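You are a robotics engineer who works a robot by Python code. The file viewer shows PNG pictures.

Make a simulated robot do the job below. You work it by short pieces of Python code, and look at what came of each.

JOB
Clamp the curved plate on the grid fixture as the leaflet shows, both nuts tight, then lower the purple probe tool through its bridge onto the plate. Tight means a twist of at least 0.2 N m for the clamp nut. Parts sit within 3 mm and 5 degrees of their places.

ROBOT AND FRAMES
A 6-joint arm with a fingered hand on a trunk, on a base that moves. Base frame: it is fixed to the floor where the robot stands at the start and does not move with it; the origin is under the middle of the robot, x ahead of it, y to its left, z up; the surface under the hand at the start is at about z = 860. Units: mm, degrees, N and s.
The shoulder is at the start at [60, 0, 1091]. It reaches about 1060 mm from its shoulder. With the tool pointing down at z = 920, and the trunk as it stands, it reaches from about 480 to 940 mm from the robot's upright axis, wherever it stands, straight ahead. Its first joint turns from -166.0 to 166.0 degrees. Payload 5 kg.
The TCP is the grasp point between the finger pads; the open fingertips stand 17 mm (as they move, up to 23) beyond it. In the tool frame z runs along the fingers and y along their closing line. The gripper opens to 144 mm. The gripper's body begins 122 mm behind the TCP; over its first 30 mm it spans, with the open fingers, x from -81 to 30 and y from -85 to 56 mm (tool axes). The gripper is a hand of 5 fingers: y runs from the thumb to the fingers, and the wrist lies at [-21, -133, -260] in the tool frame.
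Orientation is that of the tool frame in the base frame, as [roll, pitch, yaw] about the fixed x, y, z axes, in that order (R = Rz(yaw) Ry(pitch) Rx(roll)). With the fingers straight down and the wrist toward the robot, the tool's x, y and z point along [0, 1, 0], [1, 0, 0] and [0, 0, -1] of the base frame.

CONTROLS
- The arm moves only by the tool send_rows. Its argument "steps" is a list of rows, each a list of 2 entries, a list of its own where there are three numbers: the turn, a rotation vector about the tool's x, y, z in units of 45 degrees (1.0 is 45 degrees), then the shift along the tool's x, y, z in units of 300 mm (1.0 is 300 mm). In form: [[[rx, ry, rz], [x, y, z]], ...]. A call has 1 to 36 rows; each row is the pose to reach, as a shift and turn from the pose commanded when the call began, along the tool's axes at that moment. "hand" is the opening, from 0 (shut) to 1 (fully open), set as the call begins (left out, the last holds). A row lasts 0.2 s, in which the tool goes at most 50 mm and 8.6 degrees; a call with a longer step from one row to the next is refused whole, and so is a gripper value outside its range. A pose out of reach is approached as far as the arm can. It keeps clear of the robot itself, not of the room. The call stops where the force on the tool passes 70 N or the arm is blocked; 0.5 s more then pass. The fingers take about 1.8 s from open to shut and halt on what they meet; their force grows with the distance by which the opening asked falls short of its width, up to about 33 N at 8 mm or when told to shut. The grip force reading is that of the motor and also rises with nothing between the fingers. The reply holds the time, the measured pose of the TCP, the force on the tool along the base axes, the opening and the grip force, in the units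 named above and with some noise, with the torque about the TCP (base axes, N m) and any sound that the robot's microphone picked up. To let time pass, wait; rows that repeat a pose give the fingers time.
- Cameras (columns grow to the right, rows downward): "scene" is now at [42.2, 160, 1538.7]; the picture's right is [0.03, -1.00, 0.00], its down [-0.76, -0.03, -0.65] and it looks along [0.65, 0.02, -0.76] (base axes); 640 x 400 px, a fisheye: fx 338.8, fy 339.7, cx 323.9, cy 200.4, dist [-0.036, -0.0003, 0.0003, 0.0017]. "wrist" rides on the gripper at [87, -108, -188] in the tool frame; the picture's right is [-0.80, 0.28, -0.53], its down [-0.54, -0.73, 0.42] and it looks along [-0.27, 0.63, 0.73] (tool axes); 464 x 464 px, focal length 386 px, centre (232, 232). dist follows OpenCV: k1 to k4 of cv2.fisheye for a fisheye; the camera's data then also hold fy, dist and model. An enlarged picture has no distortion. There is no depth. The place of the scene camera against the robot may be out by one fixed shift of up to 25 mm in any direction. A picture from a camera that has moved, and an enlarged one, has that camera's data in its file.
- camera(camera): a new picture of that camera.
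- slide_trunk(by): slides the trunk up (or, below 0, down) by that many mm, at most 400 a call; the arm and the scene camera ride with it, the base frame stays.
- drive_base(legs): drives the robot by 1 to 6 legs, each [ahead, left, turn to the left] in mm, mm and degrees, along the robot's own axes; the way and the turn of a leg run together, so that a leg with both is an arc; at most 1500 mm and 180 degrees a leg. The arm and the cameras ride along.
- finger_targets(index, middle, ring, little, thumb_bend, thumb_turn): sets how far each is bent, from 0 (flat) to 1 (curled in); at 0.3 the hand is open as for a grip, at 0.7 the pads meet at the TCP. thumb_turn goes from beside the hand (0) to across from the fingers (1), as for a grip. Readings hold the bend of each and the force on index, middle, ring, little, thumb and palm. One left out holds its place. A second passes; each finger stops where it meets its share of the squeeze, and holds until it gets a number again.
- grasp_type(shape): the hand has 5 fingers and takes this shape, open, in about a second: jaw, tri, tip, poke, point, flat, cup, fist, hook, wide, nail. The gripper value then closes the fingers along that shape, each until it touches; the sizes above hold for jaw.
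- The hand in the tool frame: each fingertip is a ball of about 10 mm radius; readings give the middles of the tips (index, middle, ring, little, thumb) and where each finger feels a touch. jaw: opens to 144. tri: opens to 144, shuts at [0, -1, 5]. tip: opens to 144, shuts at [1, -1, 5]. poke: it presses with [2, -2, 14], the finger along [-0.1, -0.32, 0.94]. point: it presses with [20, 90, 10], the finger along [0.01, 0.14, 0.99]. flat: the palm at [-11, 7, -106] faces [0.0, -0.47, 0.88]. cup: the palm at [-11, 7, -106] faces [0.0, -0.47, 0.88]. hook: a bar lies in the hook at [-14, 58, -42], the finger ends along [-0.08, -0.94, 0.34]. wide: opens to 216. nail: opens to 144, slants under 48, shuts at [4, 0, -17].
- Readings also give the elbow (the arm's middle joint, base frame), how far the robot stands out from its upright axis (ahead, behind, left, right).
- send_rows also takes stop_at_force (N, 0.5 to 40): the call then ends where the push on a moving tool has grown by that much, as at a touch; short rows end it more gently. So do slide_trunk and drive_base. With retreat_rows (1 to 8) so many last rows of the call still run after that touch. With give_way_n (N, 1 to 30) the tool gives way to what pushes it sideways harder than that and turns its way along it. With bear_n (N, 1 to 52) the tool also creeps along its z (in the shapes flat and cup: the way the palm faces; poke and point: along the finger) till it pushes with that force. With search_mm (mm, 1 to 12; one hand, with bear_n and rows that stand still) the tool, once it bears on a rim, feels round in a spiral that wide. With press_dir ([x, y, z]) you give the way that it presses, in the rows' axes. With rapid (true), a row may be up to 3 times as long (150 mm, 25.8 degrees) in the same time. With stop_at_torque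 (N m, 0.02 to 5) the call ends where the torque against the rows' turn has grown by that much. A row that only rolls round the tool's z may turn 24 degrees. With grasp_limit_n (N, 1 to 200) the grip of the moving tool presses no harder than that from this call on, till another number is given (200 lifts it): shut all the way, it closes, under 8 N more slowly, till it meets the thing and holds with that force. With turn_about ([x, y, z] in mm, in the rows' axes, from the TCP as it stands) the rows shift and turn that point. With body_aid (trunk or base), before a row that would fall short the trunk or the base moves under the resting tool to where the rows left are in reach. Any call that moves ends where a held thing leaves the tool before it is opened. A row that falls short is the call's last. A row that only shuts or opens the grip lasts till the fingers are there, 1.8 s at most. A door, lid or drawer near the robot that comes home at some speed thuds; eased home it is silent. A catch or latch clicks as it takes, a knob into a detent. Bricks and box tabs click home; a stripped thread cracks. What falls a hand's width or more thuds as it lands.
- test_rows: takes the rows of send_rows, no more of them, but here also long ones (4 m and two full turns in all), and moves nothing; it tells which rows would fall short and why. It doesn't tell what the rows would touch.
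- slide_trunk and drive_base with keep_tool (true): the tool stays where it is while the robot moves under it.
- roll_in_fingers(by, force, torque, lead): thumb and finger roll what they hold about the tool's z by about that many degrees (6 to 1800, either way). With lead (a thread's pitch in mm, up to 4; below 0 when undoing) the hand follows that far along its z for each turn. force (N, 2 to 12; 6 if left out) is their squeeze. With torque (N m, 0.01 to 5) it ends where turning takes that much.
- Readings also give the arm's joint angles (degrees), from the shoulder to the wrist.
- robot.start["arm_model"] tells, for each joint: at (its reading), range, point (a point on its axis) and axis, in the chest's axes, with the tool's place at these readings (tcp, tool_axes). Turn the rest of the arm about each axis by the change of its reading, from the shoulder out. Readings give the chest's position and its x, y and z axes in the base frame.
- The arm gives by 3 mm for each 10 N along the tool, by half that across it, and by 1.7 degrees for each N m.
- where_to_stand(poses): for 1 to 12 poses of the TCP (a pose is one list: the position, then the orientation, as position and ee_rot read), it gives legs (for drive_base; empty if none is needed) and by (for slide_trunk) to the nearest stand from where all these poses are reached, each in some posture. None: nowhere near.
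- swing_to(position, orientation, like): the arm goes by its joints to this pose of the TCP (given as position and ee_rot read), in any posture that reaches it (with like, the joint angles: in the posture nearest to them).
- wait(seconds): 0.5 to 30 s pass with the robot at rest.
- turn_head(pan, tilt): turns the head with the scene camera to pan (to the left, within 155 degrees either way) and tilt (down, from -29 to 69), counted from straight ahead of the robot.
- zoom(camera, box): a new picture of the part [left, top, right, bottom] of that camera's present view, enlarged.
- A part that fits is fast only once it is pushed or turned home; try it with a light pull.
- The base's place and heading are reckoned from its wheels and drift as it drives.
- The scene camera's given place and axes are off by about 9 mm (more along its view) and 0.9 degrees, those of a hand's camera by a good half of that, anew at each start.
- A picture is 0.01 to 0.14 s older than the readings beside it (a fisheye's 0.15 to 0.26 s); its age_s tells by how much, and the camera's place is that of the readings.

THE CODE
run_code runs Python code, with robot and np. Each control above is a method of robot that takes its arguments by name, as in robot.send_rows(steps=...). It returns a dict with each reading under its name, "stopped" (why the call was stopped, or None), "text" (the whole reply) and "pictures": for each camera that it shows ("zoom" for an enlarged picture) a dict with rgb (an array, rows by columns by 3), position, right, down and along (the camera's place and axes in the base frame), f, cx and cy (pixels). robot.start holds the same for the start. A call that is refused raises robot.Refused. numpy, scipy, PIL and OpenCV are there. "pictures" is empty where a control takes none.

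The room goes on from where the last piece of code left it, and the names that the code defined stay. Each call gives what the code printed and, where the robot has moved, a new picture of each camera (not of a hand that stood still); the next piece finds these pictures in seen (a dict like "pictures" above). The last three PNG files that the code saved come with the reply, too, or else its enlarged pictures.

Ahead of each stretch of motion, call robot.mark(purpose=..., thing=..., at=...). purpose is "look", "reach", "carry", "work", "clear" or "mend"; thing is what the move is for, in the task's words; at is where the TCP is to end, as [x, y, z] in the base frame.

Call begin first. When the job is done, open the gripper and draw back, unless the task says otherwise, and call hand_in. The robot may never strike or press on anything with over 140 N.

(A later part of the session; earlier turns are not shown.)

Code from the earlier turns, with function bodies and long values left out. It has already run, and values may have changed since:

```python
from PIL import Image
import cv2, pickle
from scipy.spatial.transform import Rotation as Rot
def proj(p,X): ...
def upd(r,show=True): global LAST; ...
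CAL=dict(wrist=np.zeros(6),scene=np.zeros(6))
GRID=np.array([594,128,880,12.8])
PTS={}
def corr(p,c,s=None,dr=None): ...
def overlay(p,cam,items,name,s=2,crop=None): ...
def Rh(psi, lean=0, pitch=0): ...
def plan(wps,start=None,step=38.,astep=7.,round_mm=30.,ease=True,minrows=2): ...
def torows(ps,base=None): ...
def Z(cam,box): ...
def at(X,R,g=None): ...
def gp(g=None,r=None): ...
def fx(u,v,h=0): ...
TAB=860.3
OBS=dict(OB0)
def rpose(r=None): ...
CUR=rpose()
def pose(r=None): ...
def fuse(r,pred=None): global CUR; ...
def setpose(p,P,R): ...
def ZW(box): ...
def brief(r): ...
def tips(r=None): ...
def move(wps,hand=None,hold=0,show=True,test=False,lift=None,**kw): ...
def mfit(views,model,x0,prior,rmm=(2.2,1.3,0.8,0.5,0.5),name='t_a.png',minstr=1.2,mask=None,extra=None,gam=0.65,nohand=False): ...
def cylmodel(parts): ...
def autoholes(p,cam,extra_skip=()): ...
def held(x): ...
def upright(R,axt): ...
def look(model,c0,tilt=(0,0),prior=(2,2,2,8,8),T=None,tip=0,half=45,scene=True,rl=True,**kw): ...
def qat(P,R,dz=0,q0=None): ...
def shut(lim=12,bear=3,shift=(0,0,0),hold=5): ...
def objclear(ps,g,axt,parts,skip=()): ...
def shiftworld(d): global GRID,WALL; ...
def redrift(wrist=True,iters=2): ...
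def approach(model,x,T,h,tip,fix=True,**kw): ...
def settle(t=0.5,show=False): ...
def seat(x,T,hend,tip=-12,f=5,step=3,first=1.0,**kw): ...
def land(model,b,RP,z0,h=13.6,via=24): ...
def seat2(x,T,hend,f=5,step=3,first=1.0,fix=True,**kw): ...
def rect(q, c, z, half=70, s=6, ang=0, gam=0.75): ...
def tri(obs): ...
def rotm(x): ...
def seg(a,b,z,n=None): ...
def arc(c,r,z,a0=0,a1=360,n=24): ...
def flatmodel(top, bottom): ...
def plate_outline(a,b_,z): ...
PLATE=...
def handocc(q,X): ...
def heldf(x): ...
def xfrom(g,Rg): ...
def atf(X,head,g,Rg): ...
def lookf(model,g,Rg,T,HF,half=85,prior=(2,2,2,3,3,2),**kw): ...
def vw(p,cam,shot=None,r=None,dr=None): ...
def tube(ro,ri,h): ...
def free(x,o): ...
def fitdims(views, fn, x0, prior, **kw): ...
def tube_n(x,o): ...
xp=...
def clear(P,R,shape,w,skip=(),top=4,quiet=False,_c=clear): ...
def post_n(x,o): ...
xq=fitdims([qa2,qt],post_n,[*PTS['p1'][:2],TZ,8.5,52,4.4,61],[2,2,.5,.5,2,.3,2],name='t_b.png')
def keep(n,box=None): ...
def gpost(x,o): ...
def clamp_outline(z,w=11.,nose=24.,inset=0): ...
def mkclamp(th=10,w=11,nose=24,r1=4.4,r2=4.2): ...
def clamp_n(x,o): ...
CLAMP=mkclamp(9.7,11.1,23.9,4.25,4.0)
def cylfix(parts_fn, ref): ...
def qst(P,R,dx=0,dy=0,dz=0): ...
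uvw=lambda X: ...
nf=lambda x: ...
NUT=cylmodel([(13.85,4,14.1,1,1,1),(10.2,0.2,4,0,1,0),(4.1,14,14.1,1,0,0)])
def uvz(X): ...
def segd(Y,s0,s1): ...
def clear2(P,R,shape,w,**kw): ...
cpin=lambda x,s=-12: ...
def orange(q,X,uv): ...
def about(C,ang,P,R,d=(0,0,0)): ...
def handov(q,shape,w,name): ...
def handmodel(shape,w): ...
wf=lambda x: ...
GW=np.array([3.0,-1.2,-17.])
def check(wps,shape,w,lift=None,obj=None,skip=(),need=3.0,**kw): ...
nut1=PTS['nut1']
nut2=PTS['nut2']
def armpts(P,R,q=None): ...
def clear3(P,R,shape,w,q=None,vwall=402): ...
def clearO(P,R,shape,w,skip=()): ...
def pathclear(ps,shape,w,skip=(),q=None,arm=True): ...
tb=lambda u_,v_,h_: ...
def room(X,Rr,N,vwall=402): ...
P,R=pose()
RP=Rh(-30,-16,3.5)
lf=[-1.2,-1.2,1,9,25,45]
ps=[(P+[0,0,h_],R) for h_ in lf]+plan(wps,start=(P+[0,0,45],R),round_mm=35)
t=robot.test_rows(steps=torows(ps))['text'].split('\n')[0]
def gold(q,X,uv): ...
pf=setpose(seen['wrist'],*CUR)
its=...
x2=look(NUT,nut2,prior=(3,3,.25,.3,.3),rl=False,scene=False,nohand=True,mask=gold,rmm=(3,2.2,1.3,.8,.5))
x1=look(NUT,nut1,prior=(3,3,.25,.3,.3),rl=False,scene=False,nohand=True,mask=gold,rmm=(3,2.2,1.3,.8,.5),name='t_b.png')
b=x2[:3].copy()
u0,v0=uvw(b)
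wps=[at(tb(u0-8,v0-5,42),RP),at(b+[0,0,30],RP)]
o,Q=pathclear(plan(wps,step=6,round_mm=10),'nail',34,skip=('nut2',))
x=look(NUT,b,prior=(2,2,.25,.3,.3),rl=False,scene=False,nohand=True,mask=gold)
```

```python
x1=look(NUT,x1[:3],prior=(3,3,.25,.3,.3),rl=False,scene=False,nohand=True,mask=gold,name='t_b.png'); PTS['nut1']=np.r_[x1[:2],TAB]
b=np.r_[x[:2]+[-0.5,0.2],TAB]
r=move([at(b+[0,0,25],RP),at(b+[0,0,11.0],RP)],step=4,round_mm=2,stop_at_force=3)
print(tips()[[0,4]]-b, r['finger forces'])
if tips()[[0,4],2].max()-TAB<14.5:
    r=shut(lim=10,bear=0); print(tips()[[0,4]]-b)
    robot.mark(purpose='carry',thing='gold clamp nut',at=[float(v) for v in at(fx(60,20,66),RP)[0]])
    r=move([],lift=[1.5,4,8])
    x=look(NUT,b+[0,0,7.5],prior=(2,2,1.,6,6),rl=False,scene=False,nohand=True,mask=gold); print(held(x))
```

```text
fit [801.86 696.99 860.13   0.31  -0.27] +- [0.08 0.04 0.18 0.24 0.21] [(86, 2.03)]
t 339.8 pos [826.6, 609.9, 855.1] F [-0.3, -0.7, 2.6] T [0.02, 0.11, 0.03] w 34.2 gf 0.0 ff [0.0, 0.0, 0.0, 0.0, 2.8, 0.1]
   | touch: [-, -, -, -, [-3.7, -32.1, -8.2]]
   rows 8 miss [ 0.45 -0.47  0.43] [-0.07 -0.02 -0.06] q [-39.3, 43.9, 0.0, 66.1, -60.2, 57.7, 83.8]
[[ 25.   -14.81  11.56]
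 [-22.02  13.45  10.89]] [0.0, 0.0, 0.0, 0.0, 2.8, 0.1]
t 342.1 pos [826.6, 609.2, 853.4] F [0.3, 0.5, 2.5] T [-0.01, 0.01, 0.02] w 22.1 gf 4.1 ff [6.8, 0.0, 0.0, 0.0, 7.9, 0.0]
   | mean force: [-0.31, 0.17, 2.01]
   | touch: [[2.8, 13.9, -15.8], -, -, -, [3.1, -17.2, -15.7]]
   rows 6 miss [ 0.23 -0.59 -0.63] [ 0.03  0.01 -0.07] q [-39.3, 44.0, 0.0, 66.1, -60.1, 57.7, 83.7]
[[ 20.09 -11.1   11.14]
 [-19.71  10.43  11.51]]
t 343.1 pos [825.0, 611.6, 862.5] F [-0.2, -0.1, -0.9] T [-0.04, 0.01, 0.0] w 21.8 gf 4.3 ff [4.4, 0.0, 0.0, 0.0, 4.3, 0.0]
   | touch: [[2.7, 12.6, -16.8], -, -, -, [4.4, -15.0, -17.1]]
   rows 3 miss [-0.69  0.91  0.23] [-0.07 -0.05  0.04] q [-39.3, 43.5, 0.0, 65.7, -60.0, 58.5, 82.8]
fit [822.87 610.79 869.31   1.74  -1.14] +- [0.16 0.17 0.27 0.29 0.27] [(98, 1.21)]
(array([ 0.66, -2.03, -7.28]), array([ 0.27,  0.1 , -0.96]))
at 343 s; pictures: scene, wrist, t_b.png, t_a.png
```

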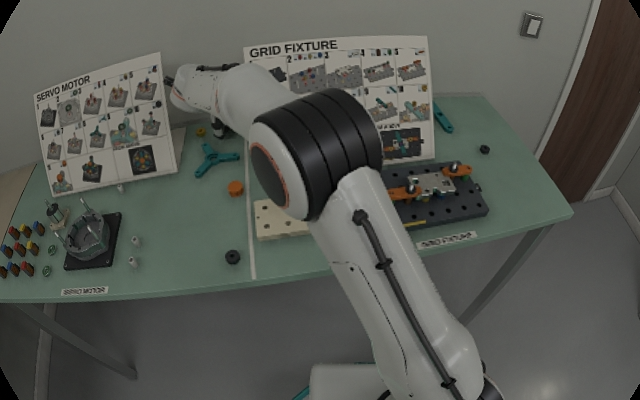

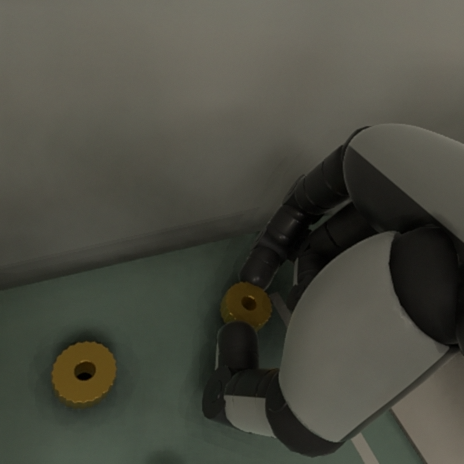

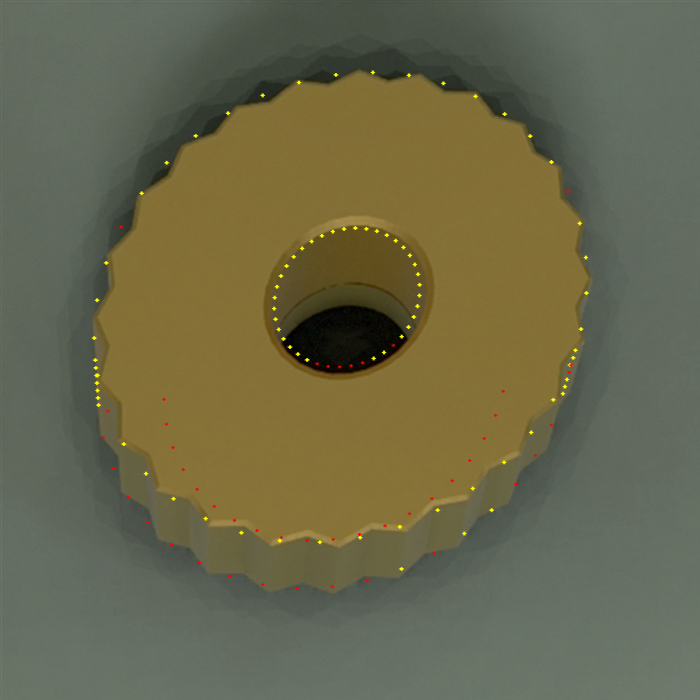

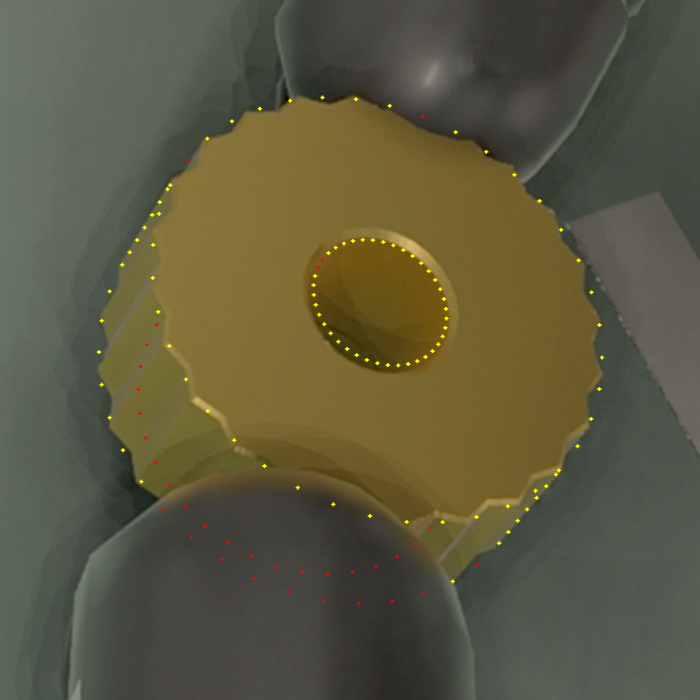

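```python
NUT=cylmodel([(13.8,4,14.0,1,1,1),(10.2,0.2,4,0,1,0),(4.45,13.7,13.8,1,0,0)])
OBS.pop('nut2'); g,axt=held(x); g=g+[-0.2,0.3,0.5]; T=fx(-60,-20); P,R=pose(); RE=upright(Rh(55,-16,3.5),axt)
for ps_ in (70,55,30,0,-20,-35): print(ps_,qst(*at(T+[0,0,54],Rh(ps_,-16,3.5),g)),qst(*at(T+[0,0,54],Rh(ps_,0,3),g)))
wps=[at(tb(u0-6,v0-4,40),R),at(tb(-478,v0-27,56),R),at(tb(-478,130,98),R),at(tb(-445,40,124),R),at(tb(-200,0,122),Rh(25,-16,3.5)),at(T+[-4,25,86],RE,g),at(T+[0,0,76],RE,g),at(T+[0,0,58.5],RE,g)]
ps=plan(wps,step=10,astep=2,round_mm=14)
o,Q=pathclear(ps,'nail',22,skip=('studL',)); print(o[:7]); print(Q.min(0).round(),Q.max(0).round()); print(objclear(ps,g,axt,[(14,0)]))
ps=plan(wps,round_mm=14); t=robot.test_rows(steps=torows(ps))['text'].split('\n')[0]; print(len(ps),t)
print(pathclear(ps,'nail',22,skip=('studL',),arm=False)[:4])
```

```text
70 [  20.   11.  105.   11.   99. -127.    0.] [  20.    0.  116.   19.   83. -131.    0.]
55 [  22.    5.  112.   20.   87. -115.    0.] [  20.   -6.  122.   26.   71. -116.    0.]
30 [ 23.  -6. 125.  32.  67. -93.   0.] [ 16. -16. 131.  30.  50. -86.   0.]
0 [ 17. -20. 137.  35.  39. -53.   0.] [  4. -23. 137.  -1.  31. -17.   0.]
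-20 [  7. -27. 142.   3.  26.   5.   0.] [ -6. -23. 137. -41.  38.  37.   0.]
-35 [ -3. -28. 142. -38.  31.  58.   0.] [-12. -20. 134. -56.  52.  59.   0.]
[(14.0, 'grid', 'palm1', 1), (18.4, 'washerL', 'th0', 85), (20.7, 'wall', 'idx1', 0), (20.9, 'spider', 'th0', 0), (30.0, 'probe', 'idx0', 69), (32.3, 'servo', 'cam0', 0), (32.8, 'gridfoot', 'lit1', 0)]
[ -59.  -22.   62.  -67.   30. -117.    0.] [ 23.  43. 133.  32.  90.  96.   0.]
(4.0, 'studL')
26 every row is in reach
[(14.4, 'grid', 'palm1', 0), (18.4, 'washerL', 'th0', 25), (21.3, 'spider', 'th0', 1), (22.3, 'wall', 'idx1', 0)]
at 343 s; pictures: scene, wrist
```

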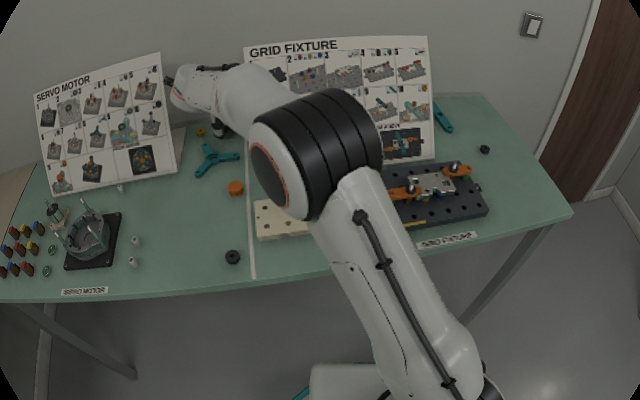

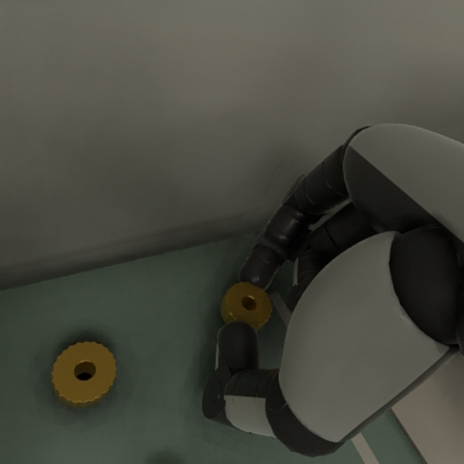

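```python
def send(ps,hand=None,**kw):
    rows=torows(ps,pose())
    if hand is not None: kw['hand']=float(hand)
    r=upd(robot.send_rows(steps=rows,**kw)); free=not(r['stopped'] or 'bear_n' in kw or 'give_way_n' in kw) and np.linalg.norm(rpose(r)[0]-ps[-1][0])<4
    fuse(r,ps[-1] if free else None); P,R=pose(); print('   rows',len(rows),'miss',P-ps[-1][0],np.degrees(Rot.from_matrix(R@ps[-1][1].T).as_rotvec()),'q',r['joint angles']); return r
def paced(wps,steps,start=None,round_mm=14,astep=7.):
    # resample a finely planned path; steps = longest step of the first rows, the last value holds
    P0,R0_=start or pose(); fine=[(P0,R0_)]+plan(wps,start=(P0,R0_),step=1.5,astep=1.5*astep/38,round_mm=round_mm,ease=False)
    L=np.r_[0,np.cumsum([max(np.linalg.norm(a[0]-b_[0]),np.degrees(Rot.from_matrix(a[1].T@b_[1]).magnitude())*38/astep) for a,b_ in zip(fine[:-1],fine[1:])])]
    w=list(steps); tail=[0.8*w[-1],0.55*w[-1],0.25*w[-1]]
    while sum(w)+sum(tail)<L[-1]: w.append(w[-1])
    s=np.cumsum(w+tail); s=s/s[-1]*L[-1]
    return [fine[min(int(np.searchsorted(L,t-1e-6)),len(fine)-1)] for t in s]
ps=paced(wps,[6,12,16,18,20,22,26,32,38]); t=robot.test_rows(steps=torows(ps))['text'].split('\n')[0]; print(len(ps),t)
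if t.startswith('every'):
    r=send(ps); MISS=pose()[0]-ps[-1][0]; settle()
    x=look(NUT,gp(g),T=T,prior=(2,2,1.5,5,5),nohand=True,mask=gold)
```

```text
28 every row is in reach
t 350.1 pos [563.5, 184.6, 929.7] F [-0.3, -0.1, -1.3] T [0.0, 0.05, 0.0] w 20.4 gf 4.5 ff [4.2, 0.0, 0.0, 0.1, 4.4, 0.0]
   | touch: [[3.5, 12.8, -16.3], -, -, -, [5.2, -15.3, -16.8]]
   rows 28 miss [ 0.37 -0.4  -0.94] [ 0.03  0.03 -0.12] q [23.2, 5.1, 0.0, 112.7, 21.3, 88.3, -116.9]
wrist holes 5 shot [ 0.54 -0.71 -0.63 -0.1  -0.04 -0.07] rms 0.105
  tool moved by [ 0.79 -1.18 -0.71]
scene holes 5 shot [ 0.11 -0.13  0.09 -0.03 -0.01 -0.03] rms 0.075
fit [563.04 181.49 934.95   2.13  -0.74] +- [0.07 0.06 0.06 0.21 0.25] [(97, 0.69), (117, 0.48)]
  ref-T [ 0.54 -1.17 55.42] tip-T [ 0.54 -1.17 55.42] in tool [ 0.89 -1.6  -5.64]
at 351 s; pictures: scene, wrist, t_a.png
```

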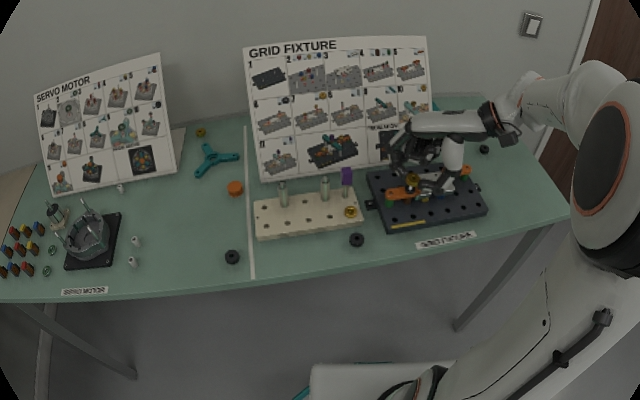

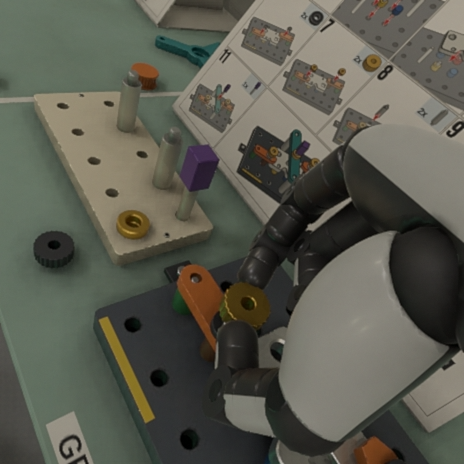

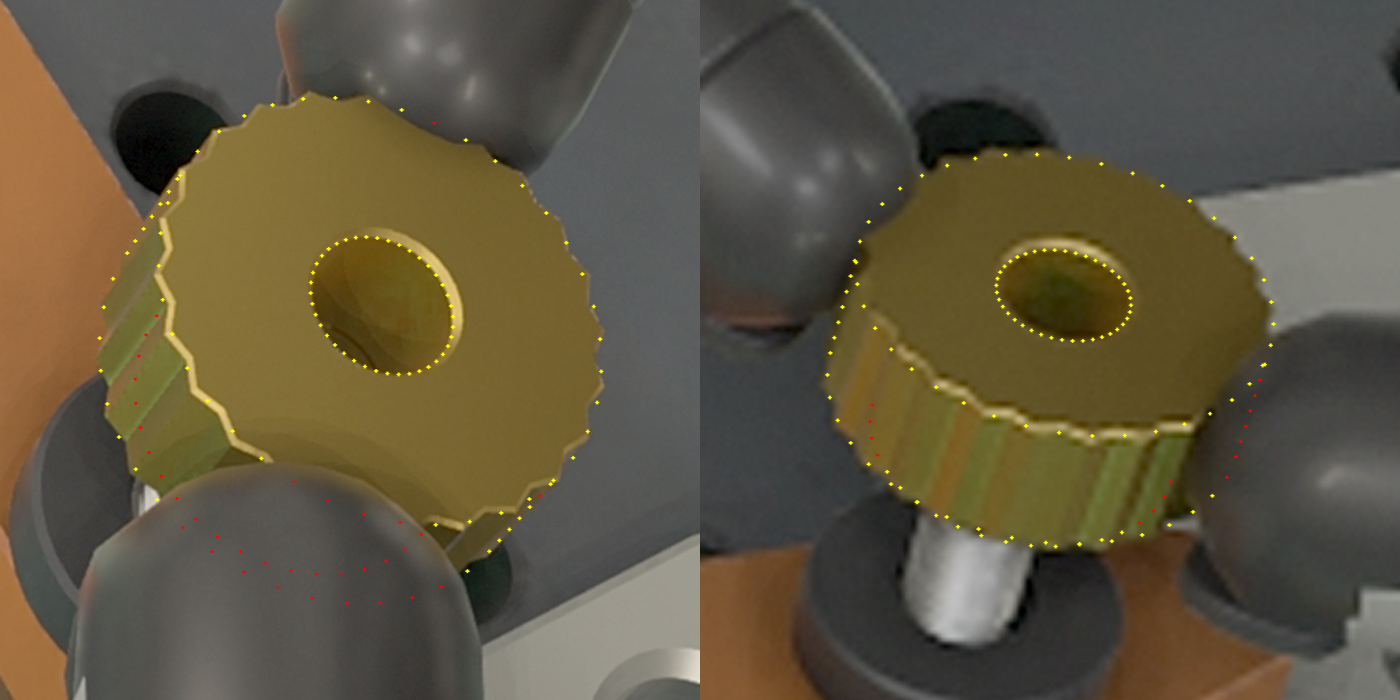

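```python
P,R=pose(); g,axt=held(x); d=np.array([-0.1,0.8,0]); RU=upright(R,axt)
r=move([at(x[:3]+d+[0,0,0.0],RU,g),at(x[:3]+d+[0,0,-14],RU,g)],step=2.2,astep=1.2,round_mm=0.3,stop_at_force=2.5)
print(r['text'][-400:])
settle(); x=look(NUT,gp(g),T=T,prior=(2,2,1.5,5,5),nohand=True,mask=gold)
```

```text
t 352.8 pos [564.9, 186.2, 921.6] F [-2.4, -1.2, -0.2] T [0.01, -0.04, 0.02] w 20.8 gf 6.0 ff [5.2, 0.0, 0.0, 0.1, 6.7, 0.0]
   | touch: [[2.8, 12.2, -16.2], -, -, -, [4.7, -14.5, -17.4]]
   | stopped in row 8: the force on the tool changed by as much as was asked; the commanded pose now lies on the row's line, as far along as the tool got
   rows 11 miss [1.04 1.85 6.14] [0.15 0.13 0.57] q [23.0, 4.3, 0.0, 114.8, 23.3, 85.6, -118.8]
up): [-378.0, 212.0]
robot x, y, heading: [70.9, 178.6, 0.2]
stands out: [600.0, 319.0, 319.0, 319.0]
chest position: [71.8, 180.7, 968.7]
chest axes: [[1.0, -0.0005, -0.0005], [0.0005, 1.0, -0.0001], [0.0005, 0.0001, 1.0]]
head pan, tilt: [1.9, 49.7]
stopped in row 8: the force on the tool changed by as much as was asked; the commanded pose now lies on the row's line, as far along as the tool got
wrist holes 5 shot [-0.29 -0.85 -0.12 -0.08  0.03 -0.01] rms 0.07
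  tool moved by [-0.39 -1.15 -0.3 ]
scene holes 6 shot [ 0.35 -0.23  0.04 -0.03  0.01 -0.03] rms 0.115
fit [562.82 182.45 927.01   1.25   2.01] +- [0.07 0.06 0.06 0.2  0.23] [(98, 0.68), (112, 0.49)]
  ref-T [ 0.32 -0.21 47.48] tip-T [ 0.32 -0.21 47.48] in tool [ 1.34 -2.43 -5.86]
at 353 s; pictures: scene, wrist, t_a.png
```

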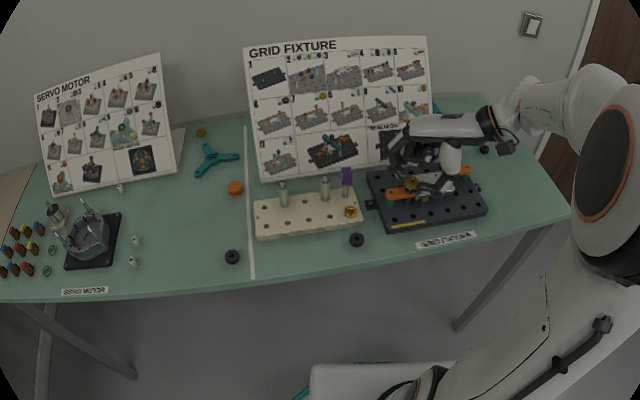

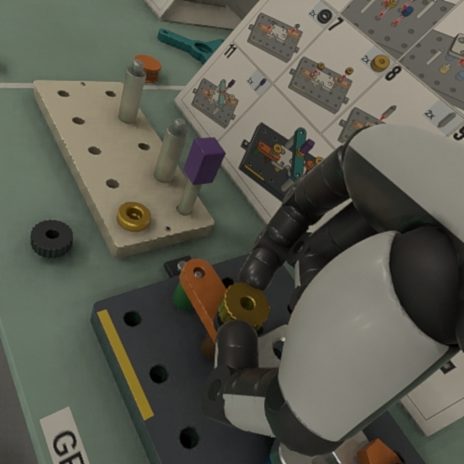

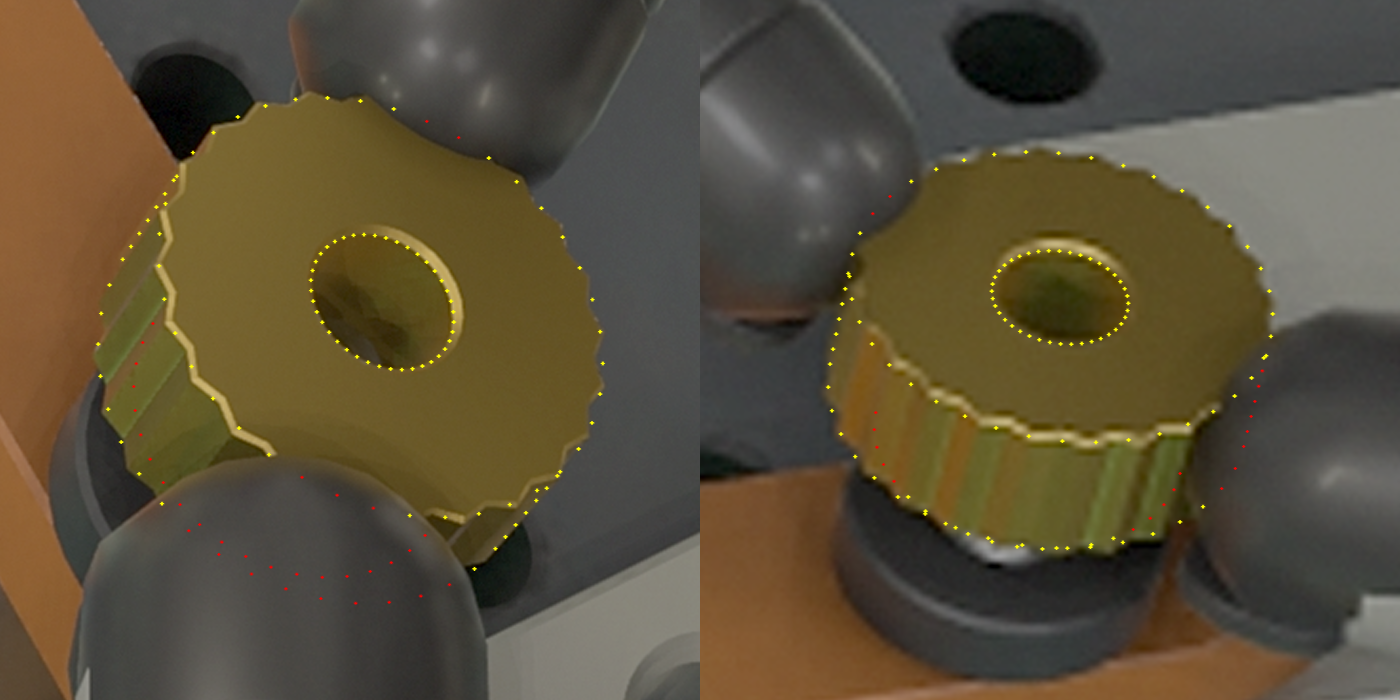

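```python
GR=np.array([3.2,-1.3,-17.]); SL=T+[0.35,-0.05,0]; RP=Rh(52,0,0.7)
robot.mark(purpose='work',thing='gold clamp nut',at=[float(v) for v in at(SL+[0,0,50],RP,GR)[0]])
P,R=pose(); c=gp(GR); print(c-SL)
ps=[(P,R)]+plan([at(SL+[0,0,c[2]-SL[2]],RP,GR)],step=10,astep=5)
r=send(ps,hand=0.225,stop_at_force=5); settle()
x=look(NUT,SL+[0,0,46],T=T,prior=(1,1,4,5,5),nohand=True,mask=gold,rmm=(4,3,2.2,1.3,.8,.5))
```

```text
[ 0.63 -0.73 58.8 ]
t 355.9 pos [565.3, 181.6, 922.9] F [-0.6, 0.4, -0.4] T [-0.01, -0.02, 0.02] w 33.0 gf 0.0 ff [0.0, 0.0, 0.0, 0.0, 0.0, 0.0]
   rows 7 miss [-0.5  -0.11  0.78] [ 0.18 -0.01 -0.1 ] q [18.3, -6.2, 0.0, 122.3, 24.6, 68.0, -110.6]
wrist holes 5 shot [ 0.24  0.11 -0.63  0.02  0.01 -0.04] rms 0.105
  tool moved by [ 0.25  0.08 -0.63]
scene holes 5 shot [ 0.13 -0.13  0.08 -0.03 -0.01 -0.03] rms 0.08
fit [562.56 182.92 927.3    2.04  -0.73] +- [0.08 0.05 0.08 0.17 0.22] [(104, 0.69), (122, 0.41)]
  ref-T [ 0.06  0.27 47.76] tip-T [ 0.06  0.27 47.76] in tool [ 3.26 -0.93 -5.43]
at 356 s; pictures: scene, wrist, t_a.png
```

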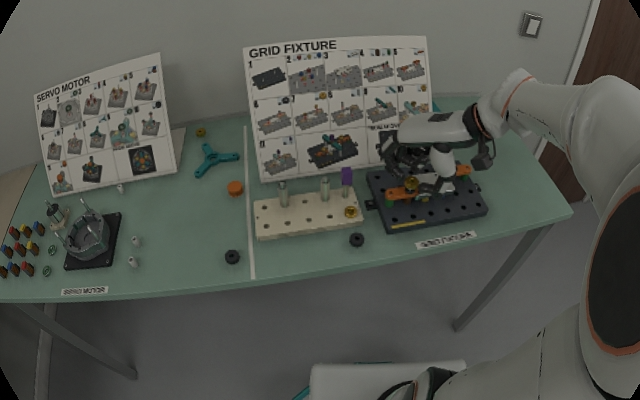

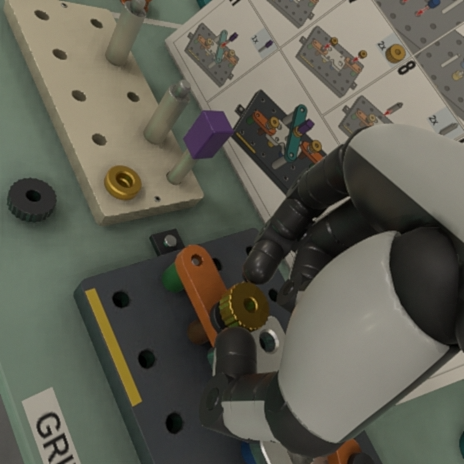

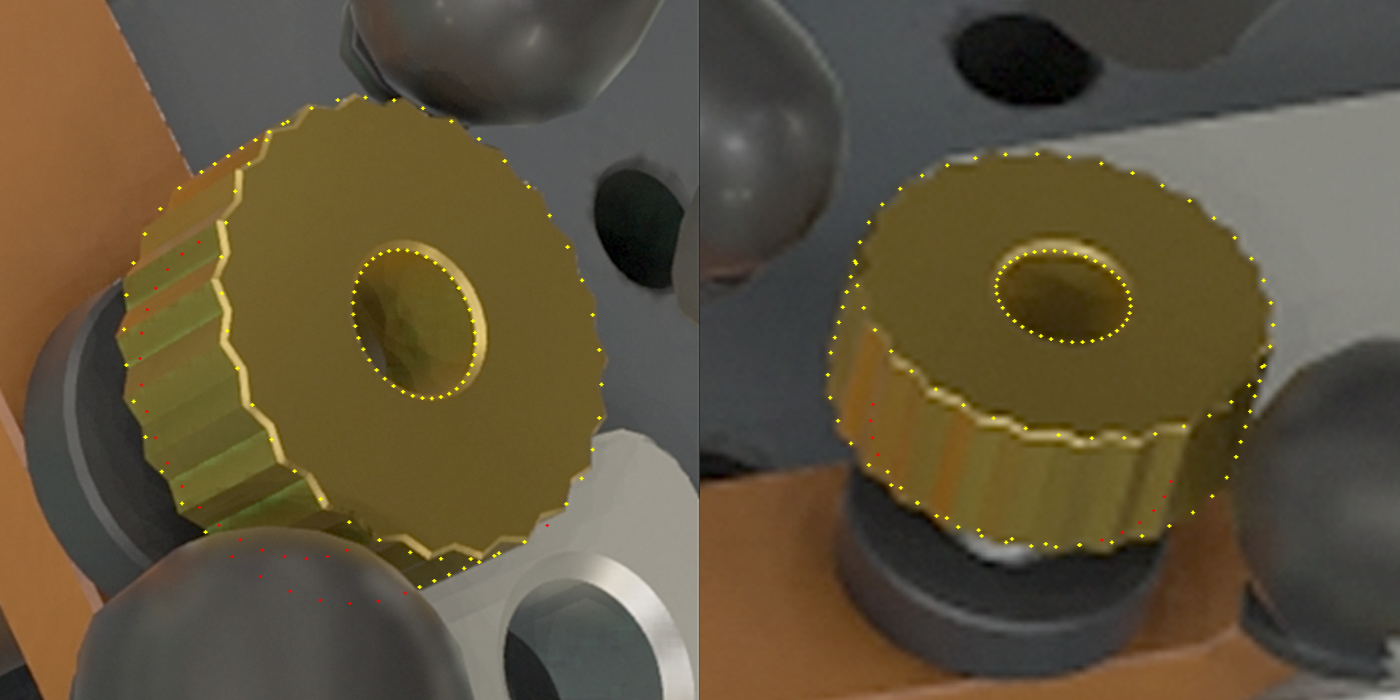

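```python
P,R=pose(); r=move([(P+[0,0,-2.2],R)],minrows=2)
z0=x[2]
r=robot.roll_in_fingers(by=360,lead=1.25,torque=0.08,force=6); upd(r); fuse(r); print(r['text'][-600:]); print([k for k in r.keys()])
settle()
x=look(NUT,SL+[0,0,46],T=T,prior=(1,1,4,5,5),nohand=True,mask=gold,rmm=(3,2.2,1.3,.8,.5)); print('down',z0-x[2])
```

```text
t 356.9 pos [565.5, 182.5, 919.9] F [0.4, -0.1, -0.1] T [0.0, -0.01, -0.03] w 33.0 gf 0.1 ff [0.0, 0.0, 0.0, 0.0, 0.0, 0.1]
   rows 2 miss [-0.13  0.38  0.11] [0.08 0.02 0.05] q [18.3, -6.1, 0.0, 122.5, 24.8, 67.8, -110.8]
t 383.6 pos [565.6, 183.3, 919.3] F [-0.8, -0.2, 0.2] T [-0.01, 0.01, 0.01] w 27.2 gf 0.0 ff [0.1, 0.0, 0.0, 0.0, 0.0, 0.1]
   | mean force: [0.16, 0.06, 0.11]
   | fingers rolled: 361.0
   | strokes: 12
72, 0.95, 0.97, 0.98, 0.48, 1.0]
finger forces: [0.1, 0.0, 0.0, 0.0, 0.0, 0.1]
fingertips: [[11.0, 24.3, -16.3], [-12.9, -4.7, -72.1], [-35.1, -9.2, -83.0], [-51.9, -9.5, -92.0], [-3.8, -27.1, -17.1]]
joint angles: [18.2, -6.1, 0.0, 122.6, 25.0, 67.6, -110.8]
elbow: [132.5, 181.9, 1324.1]
trunk travel left (down, up): [-378.0, 212.0]
robot x, y, heading: [71.0, 178.6, 0.2]
stands out: [584.0, 319.0, 319.0, 319.0]
chest position: [71.7, 180.9, 968.7]
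chest axes: [[1.0, -0.0005, -0.0005], [0.0005, 1.0, -0.0003], [0.0005, 0.0003, 1.0]]
head pan, tilt: [1.9, 49.7]
fingers rolled: 361.0
strokes: 12
['stopped', 'text', 'time_s', 'position', 'ee_rot', 'contact_force', 'mean force', 'ft_torque', 'gripper_width', 'gripper_force', 'shape', 'bend', 'finger forces', 'fingertips', 'joint angles', 'elbow', 'trunk travel left (down, up)', 'robot x, y, heading', 'stands out', 'chest position', 'chest axes', 'head pan, tilt', 'fingers rolled', 'strokes', 'pictures']
wrist holes 5 shot [ 0.12 -0.57 -0.64 -0.05  0.02 -0.06] rms 0.09
  tool moved by [ 0.1  -0.88 -0.72]
scene holes 5 shot [ 0.18 -0.11  0.08 -0.04 -0.   -0.02] rms 0.095
fit [562.6  182.82 925.53   2.31  -0.31] +- [0.09 0.05 0.08 0.17 0.21] [(109, 0.65), (122, 0.45)]
  ref-T [ 0.09  0.17 45.99] tip-T [ 0.09  0.17 45.99] in tool [ 2.76 -1.43 -6.96]
down 1.770166608104205
at 384 s; pictures: scene, wrist, t_a.png
```

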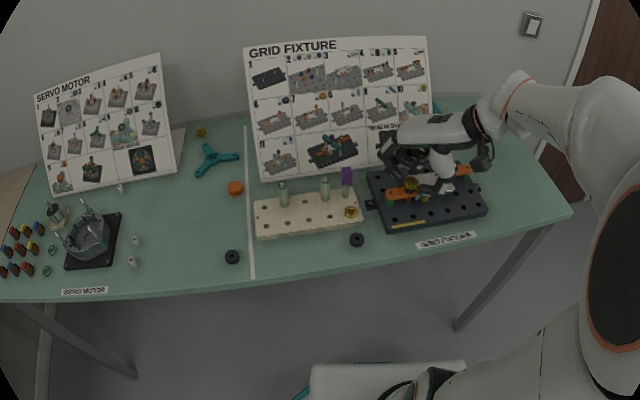

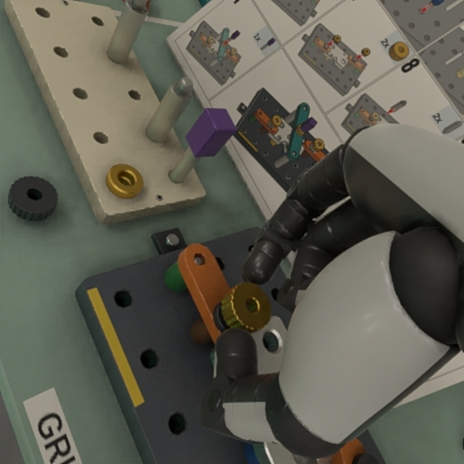

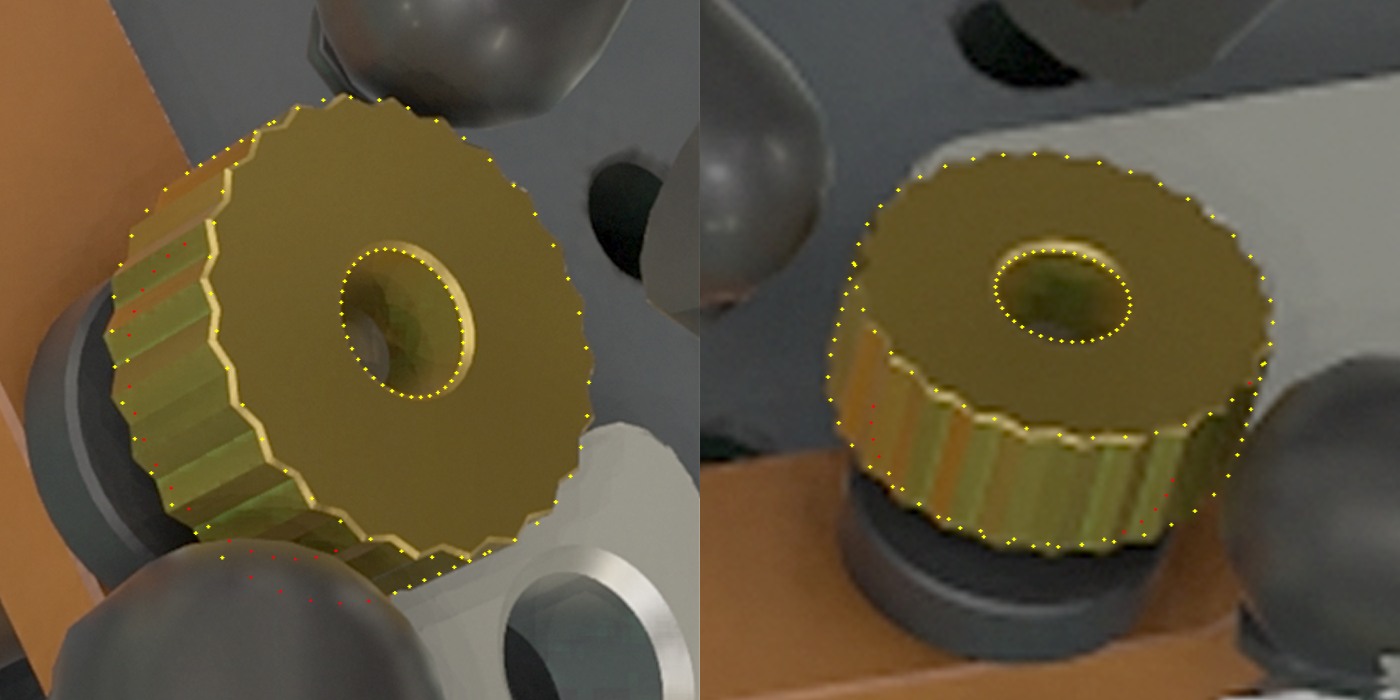

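```python
z0=x[2]
r=robot.roll_in_fingers(by=1500,lead=1.75,torque=0.06,force=6); upd(r); fuse(r); print(r['stopped'],r['fingers rolled'],r['strokes']); print(r['text'][-200:])
settle()
x=look(NUT,SL+[0,0,46-r['fingers rolled']/360*1.75],T=T,prior=(1,1,4,5,5),nohand=True,mask=gold,rmm=(3,2.2,1.3,.8,.5)); print('down',z0-x[2])
```

```text
t 432.1 pos [565.4, 182.0, 915.1] F [0.5, 0.7, 0.2] T [0.02, 0.03, 0.0] w 29.6 gf 0.1 ff [0.0, 0.1, 0.0, 0.1, 0.1, 0.0]
   | mean force: [0.19, -0.09, 0.06]
   | fingers rolled: 788.0
   | strokes: 23
   | stopped: the twist at the wrist rose to the torque asked for
the twist at the wrist rose to the torque asked for 788.0 23
xes: [[1.0, -0.0006, -0.0005], [0.0006, 1.0, -0.0003], [0.0005, 0.0003, 1.0]]
head pan, tilt: [1.9, 49.7]
fingers rolled: 788.0
strokes: 23
stopped: the twist at the wrist rose to the torque asked for
wrist holes 5 shot [ 0.   -0.16 -0.28 -0.01  0.02 -0.04] rms 0.08
  tool moved by [-0.02 -0.27 -0.32]
scene holes 5 shot [ 0.22 -0.15  0.03 -0.04 -0.01 -0.02] rms 0.115
fit [562.6  182.73 921.98   1.93  -0.09] +- [0.09 0.05 0.08 0.18 0.23] [(105, 0.81), (122, 0.35)]
  ref-T [ 0.09  0.07 42.45] tip-T [ 0.09  0.07 42.45] in tool [ 2.85 -0.86 -7.21]
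down 3.5412002556267907
at 433 s; pictures: scene, wrist, t_a.png
```

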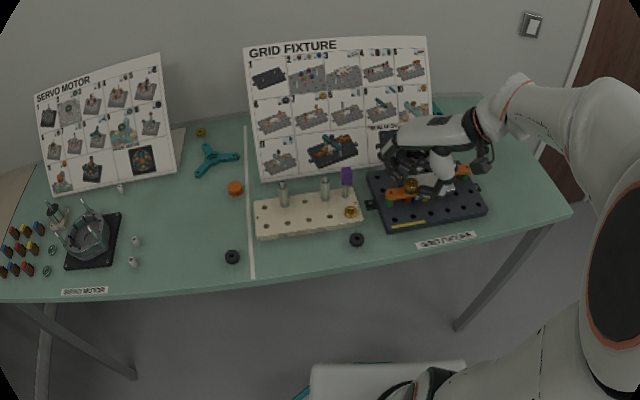

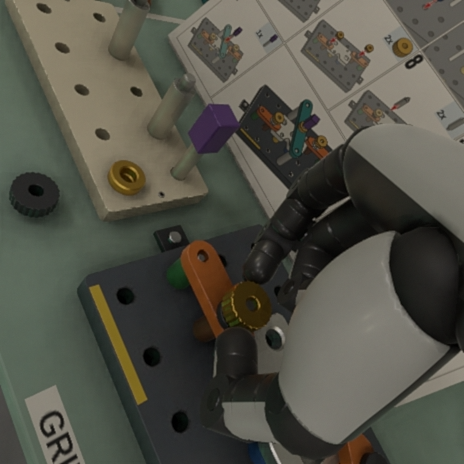

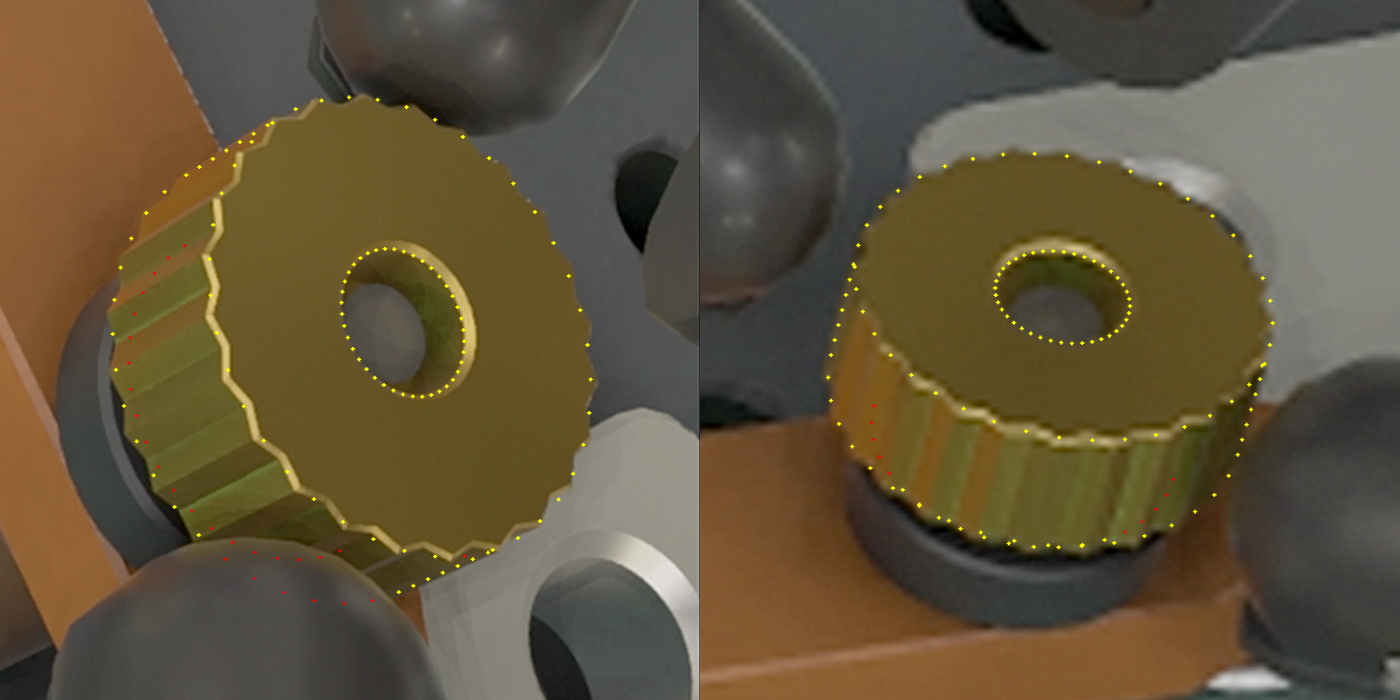

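```python
def platepics(): return [ZW([225,310,305,390]),ZW([240,400,385,464]),Z('scene',[385,150,490,215])]
A_=platepics(); z0=x[2]
r=robot.roll_in_fingers(by=180,lead=1.65,torque=0.11,force=8); upd(r); fuse(r); print(r['stopped'],r['fingers rolled'],r['strokes'])
settle()
x=look(NUT,SL+[0,0,42.3],T=T,prior=(1,1,4,5,5),nohand=True,mask=gold,rmm=(2.2,1.3,.8,.5)); print('down',z0-x[2])
B_=platepics()
rs=lambda p: cv2.resize((255*(p['rgb']/255.)**0.7).astype(np.uint8),(520,520))
Image.fromarray(np.vstack([np.hstack([rs(p) for p in A_]),np.hstack([rs(p) for p in B_])])).save('t_b.png')
```

```text
t 449.7 pos [566.0, 183.3, 914.4] F [1.2, -0.5, 0.1] T [0.04, 0.01, 0.02] w 28.2 gf 0.0 ff [0.0, 0.0, 0.0, 0.1, 0.0, 0.1]
   | mean force: [0.21, -0.14, 0.19]
   | fingers rolled: 178.0
   | strokes: 7
None 178.0 7
wrist holes 5 shot [-0.32 -0.73 -0.04 -0.06  0.04 -0.05] rms 0.075
  tool moved by [-0.41 -1.03 -0.17]
scene holes 5 shot [ 0.17 -0.11  0.04 -0.04 -0.01 -0.02] rms 0.09
fit [562.58 182.86 921.62   2.09  -0.44] +- [0.08 0.05 0.08 0.18 0.21] [(107, 0.7), (124, 0.39)]
  ref-T [ 0.08  0.2  42.09] tip-T [ 0.08  0.2  42.09] in tool [ 2.84 -1.25 -7.4 ]
down 0.3633471613425172
at 450 s; pictures: scene, wrist, t_a.png, t_b.png
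```

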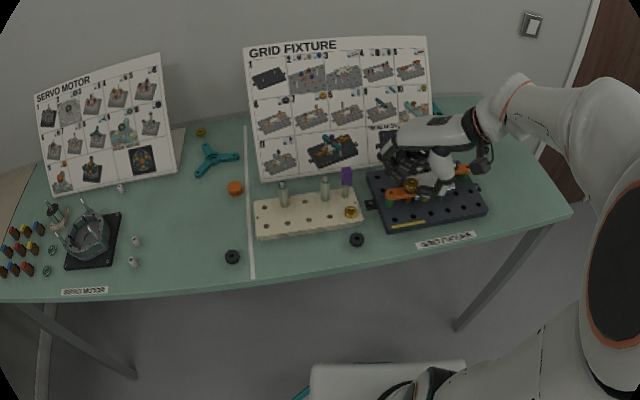

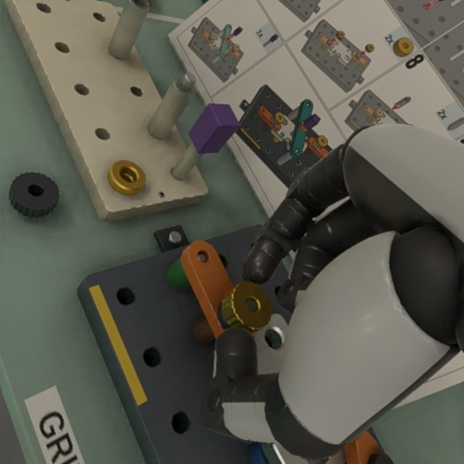

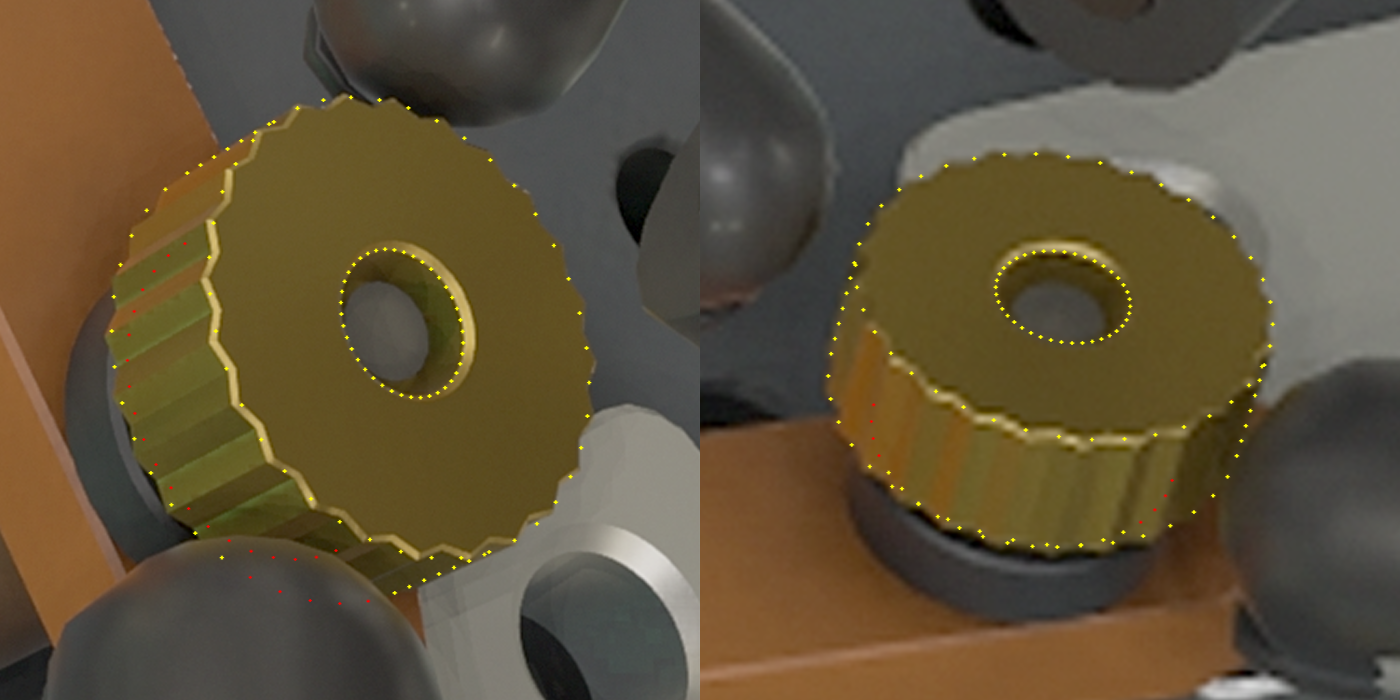

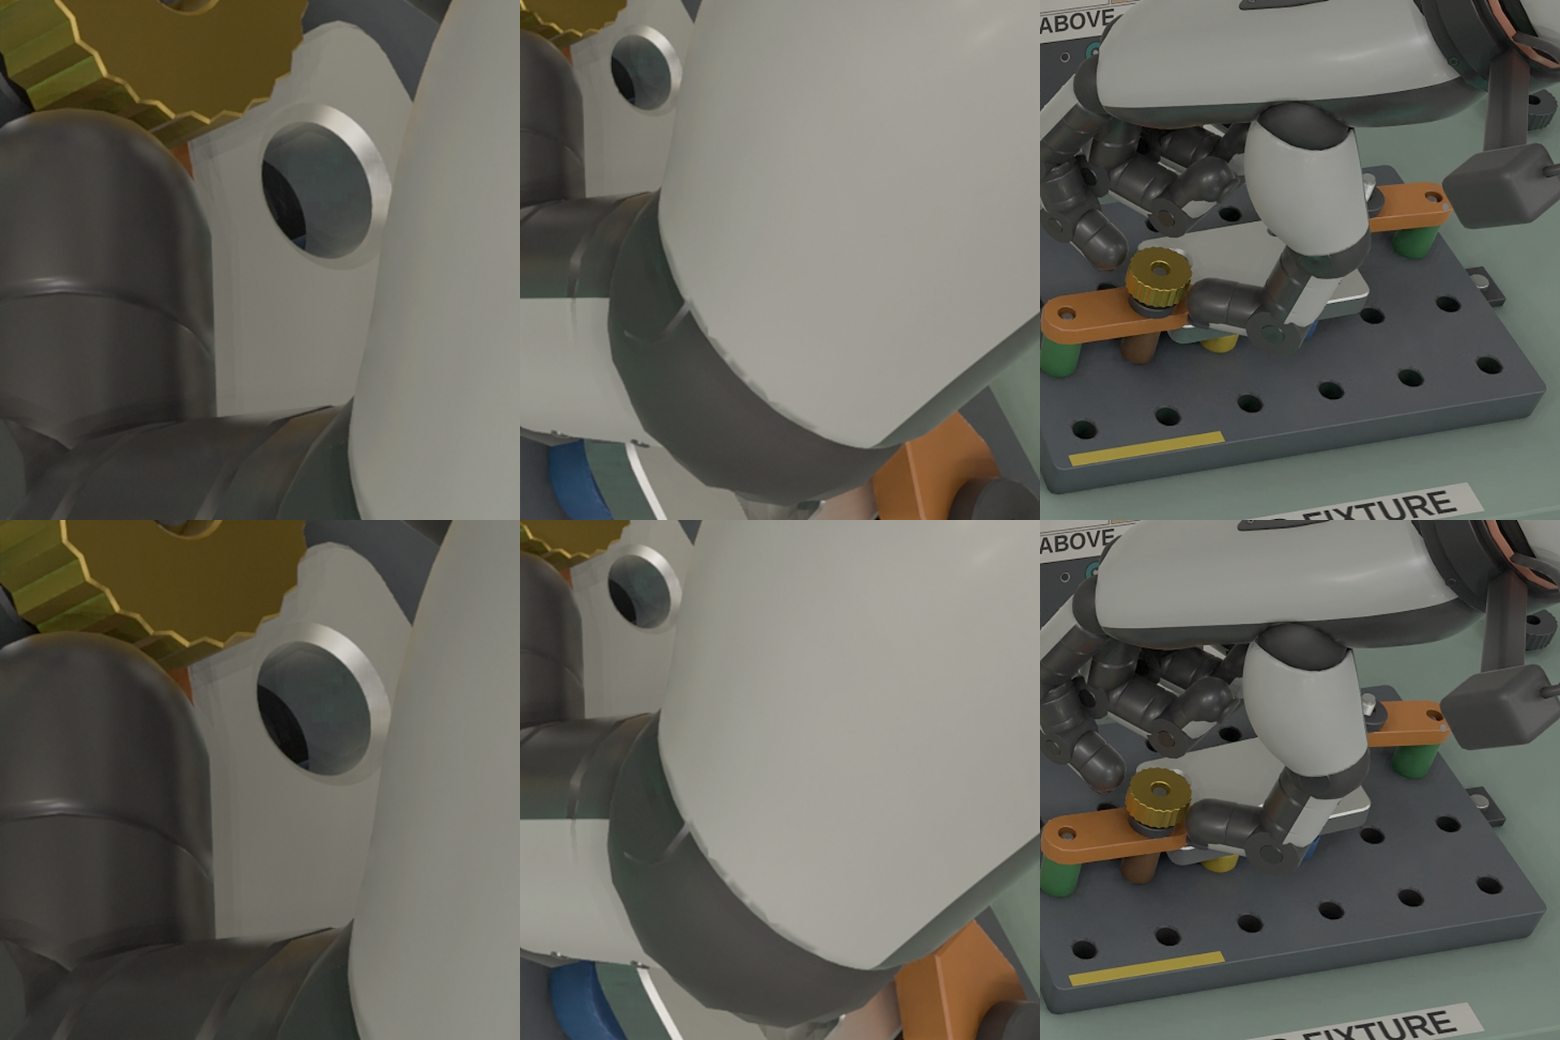

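```python
print(xp if 'xp' in globals() else None, xq if 'xq' in globals() else None)
def platefit(views,name='t_a.png',x0=None,**kw):
    x0=np.r_[fx(0,0,12.6),0,0,GRID[3]-90] if x0 is None else x0
    return mfit(views,PLATE,x0,(1,1,2,4,4,1.5),name=name,**kw)
qq=[corr(p,CAL['scene'],np.zeros(6)) for p in (A_[2],B_[2])]
ims=[]
for q_ in qq:
    im=cv2.resize((255*(q_['rgb']/255.)**0.7).astype(np.uint8),None,fx=2,fy=2,interpolation=cv2.INTER_CUBIC)
    for M_,x_ in ((PLATE,np.r_[fx(0,0,12.6),0,0,GRID[3]-90]),(CLAMP,np.r_[fx(60,20,25.3),0,0,GRID[3]+90])):
        for a in proj(q_,M_(x_,q_['position'])[0]): cv2.circle(im,tuple(int(round(t*2+0.5)) for t in a),1,(255,255,0),-1)
    ims.append(im[380:900,150:1100])
Image.fromarray(np.vstack(ims)).save('t_b.png')
```

```text
[594.88 128.42 892.57  -1.3    0.08 -77.31] [550.61 434.02 874.69   8.79  52.74   4.73  62.73]
at 450 s; pictures: t_b.png
```

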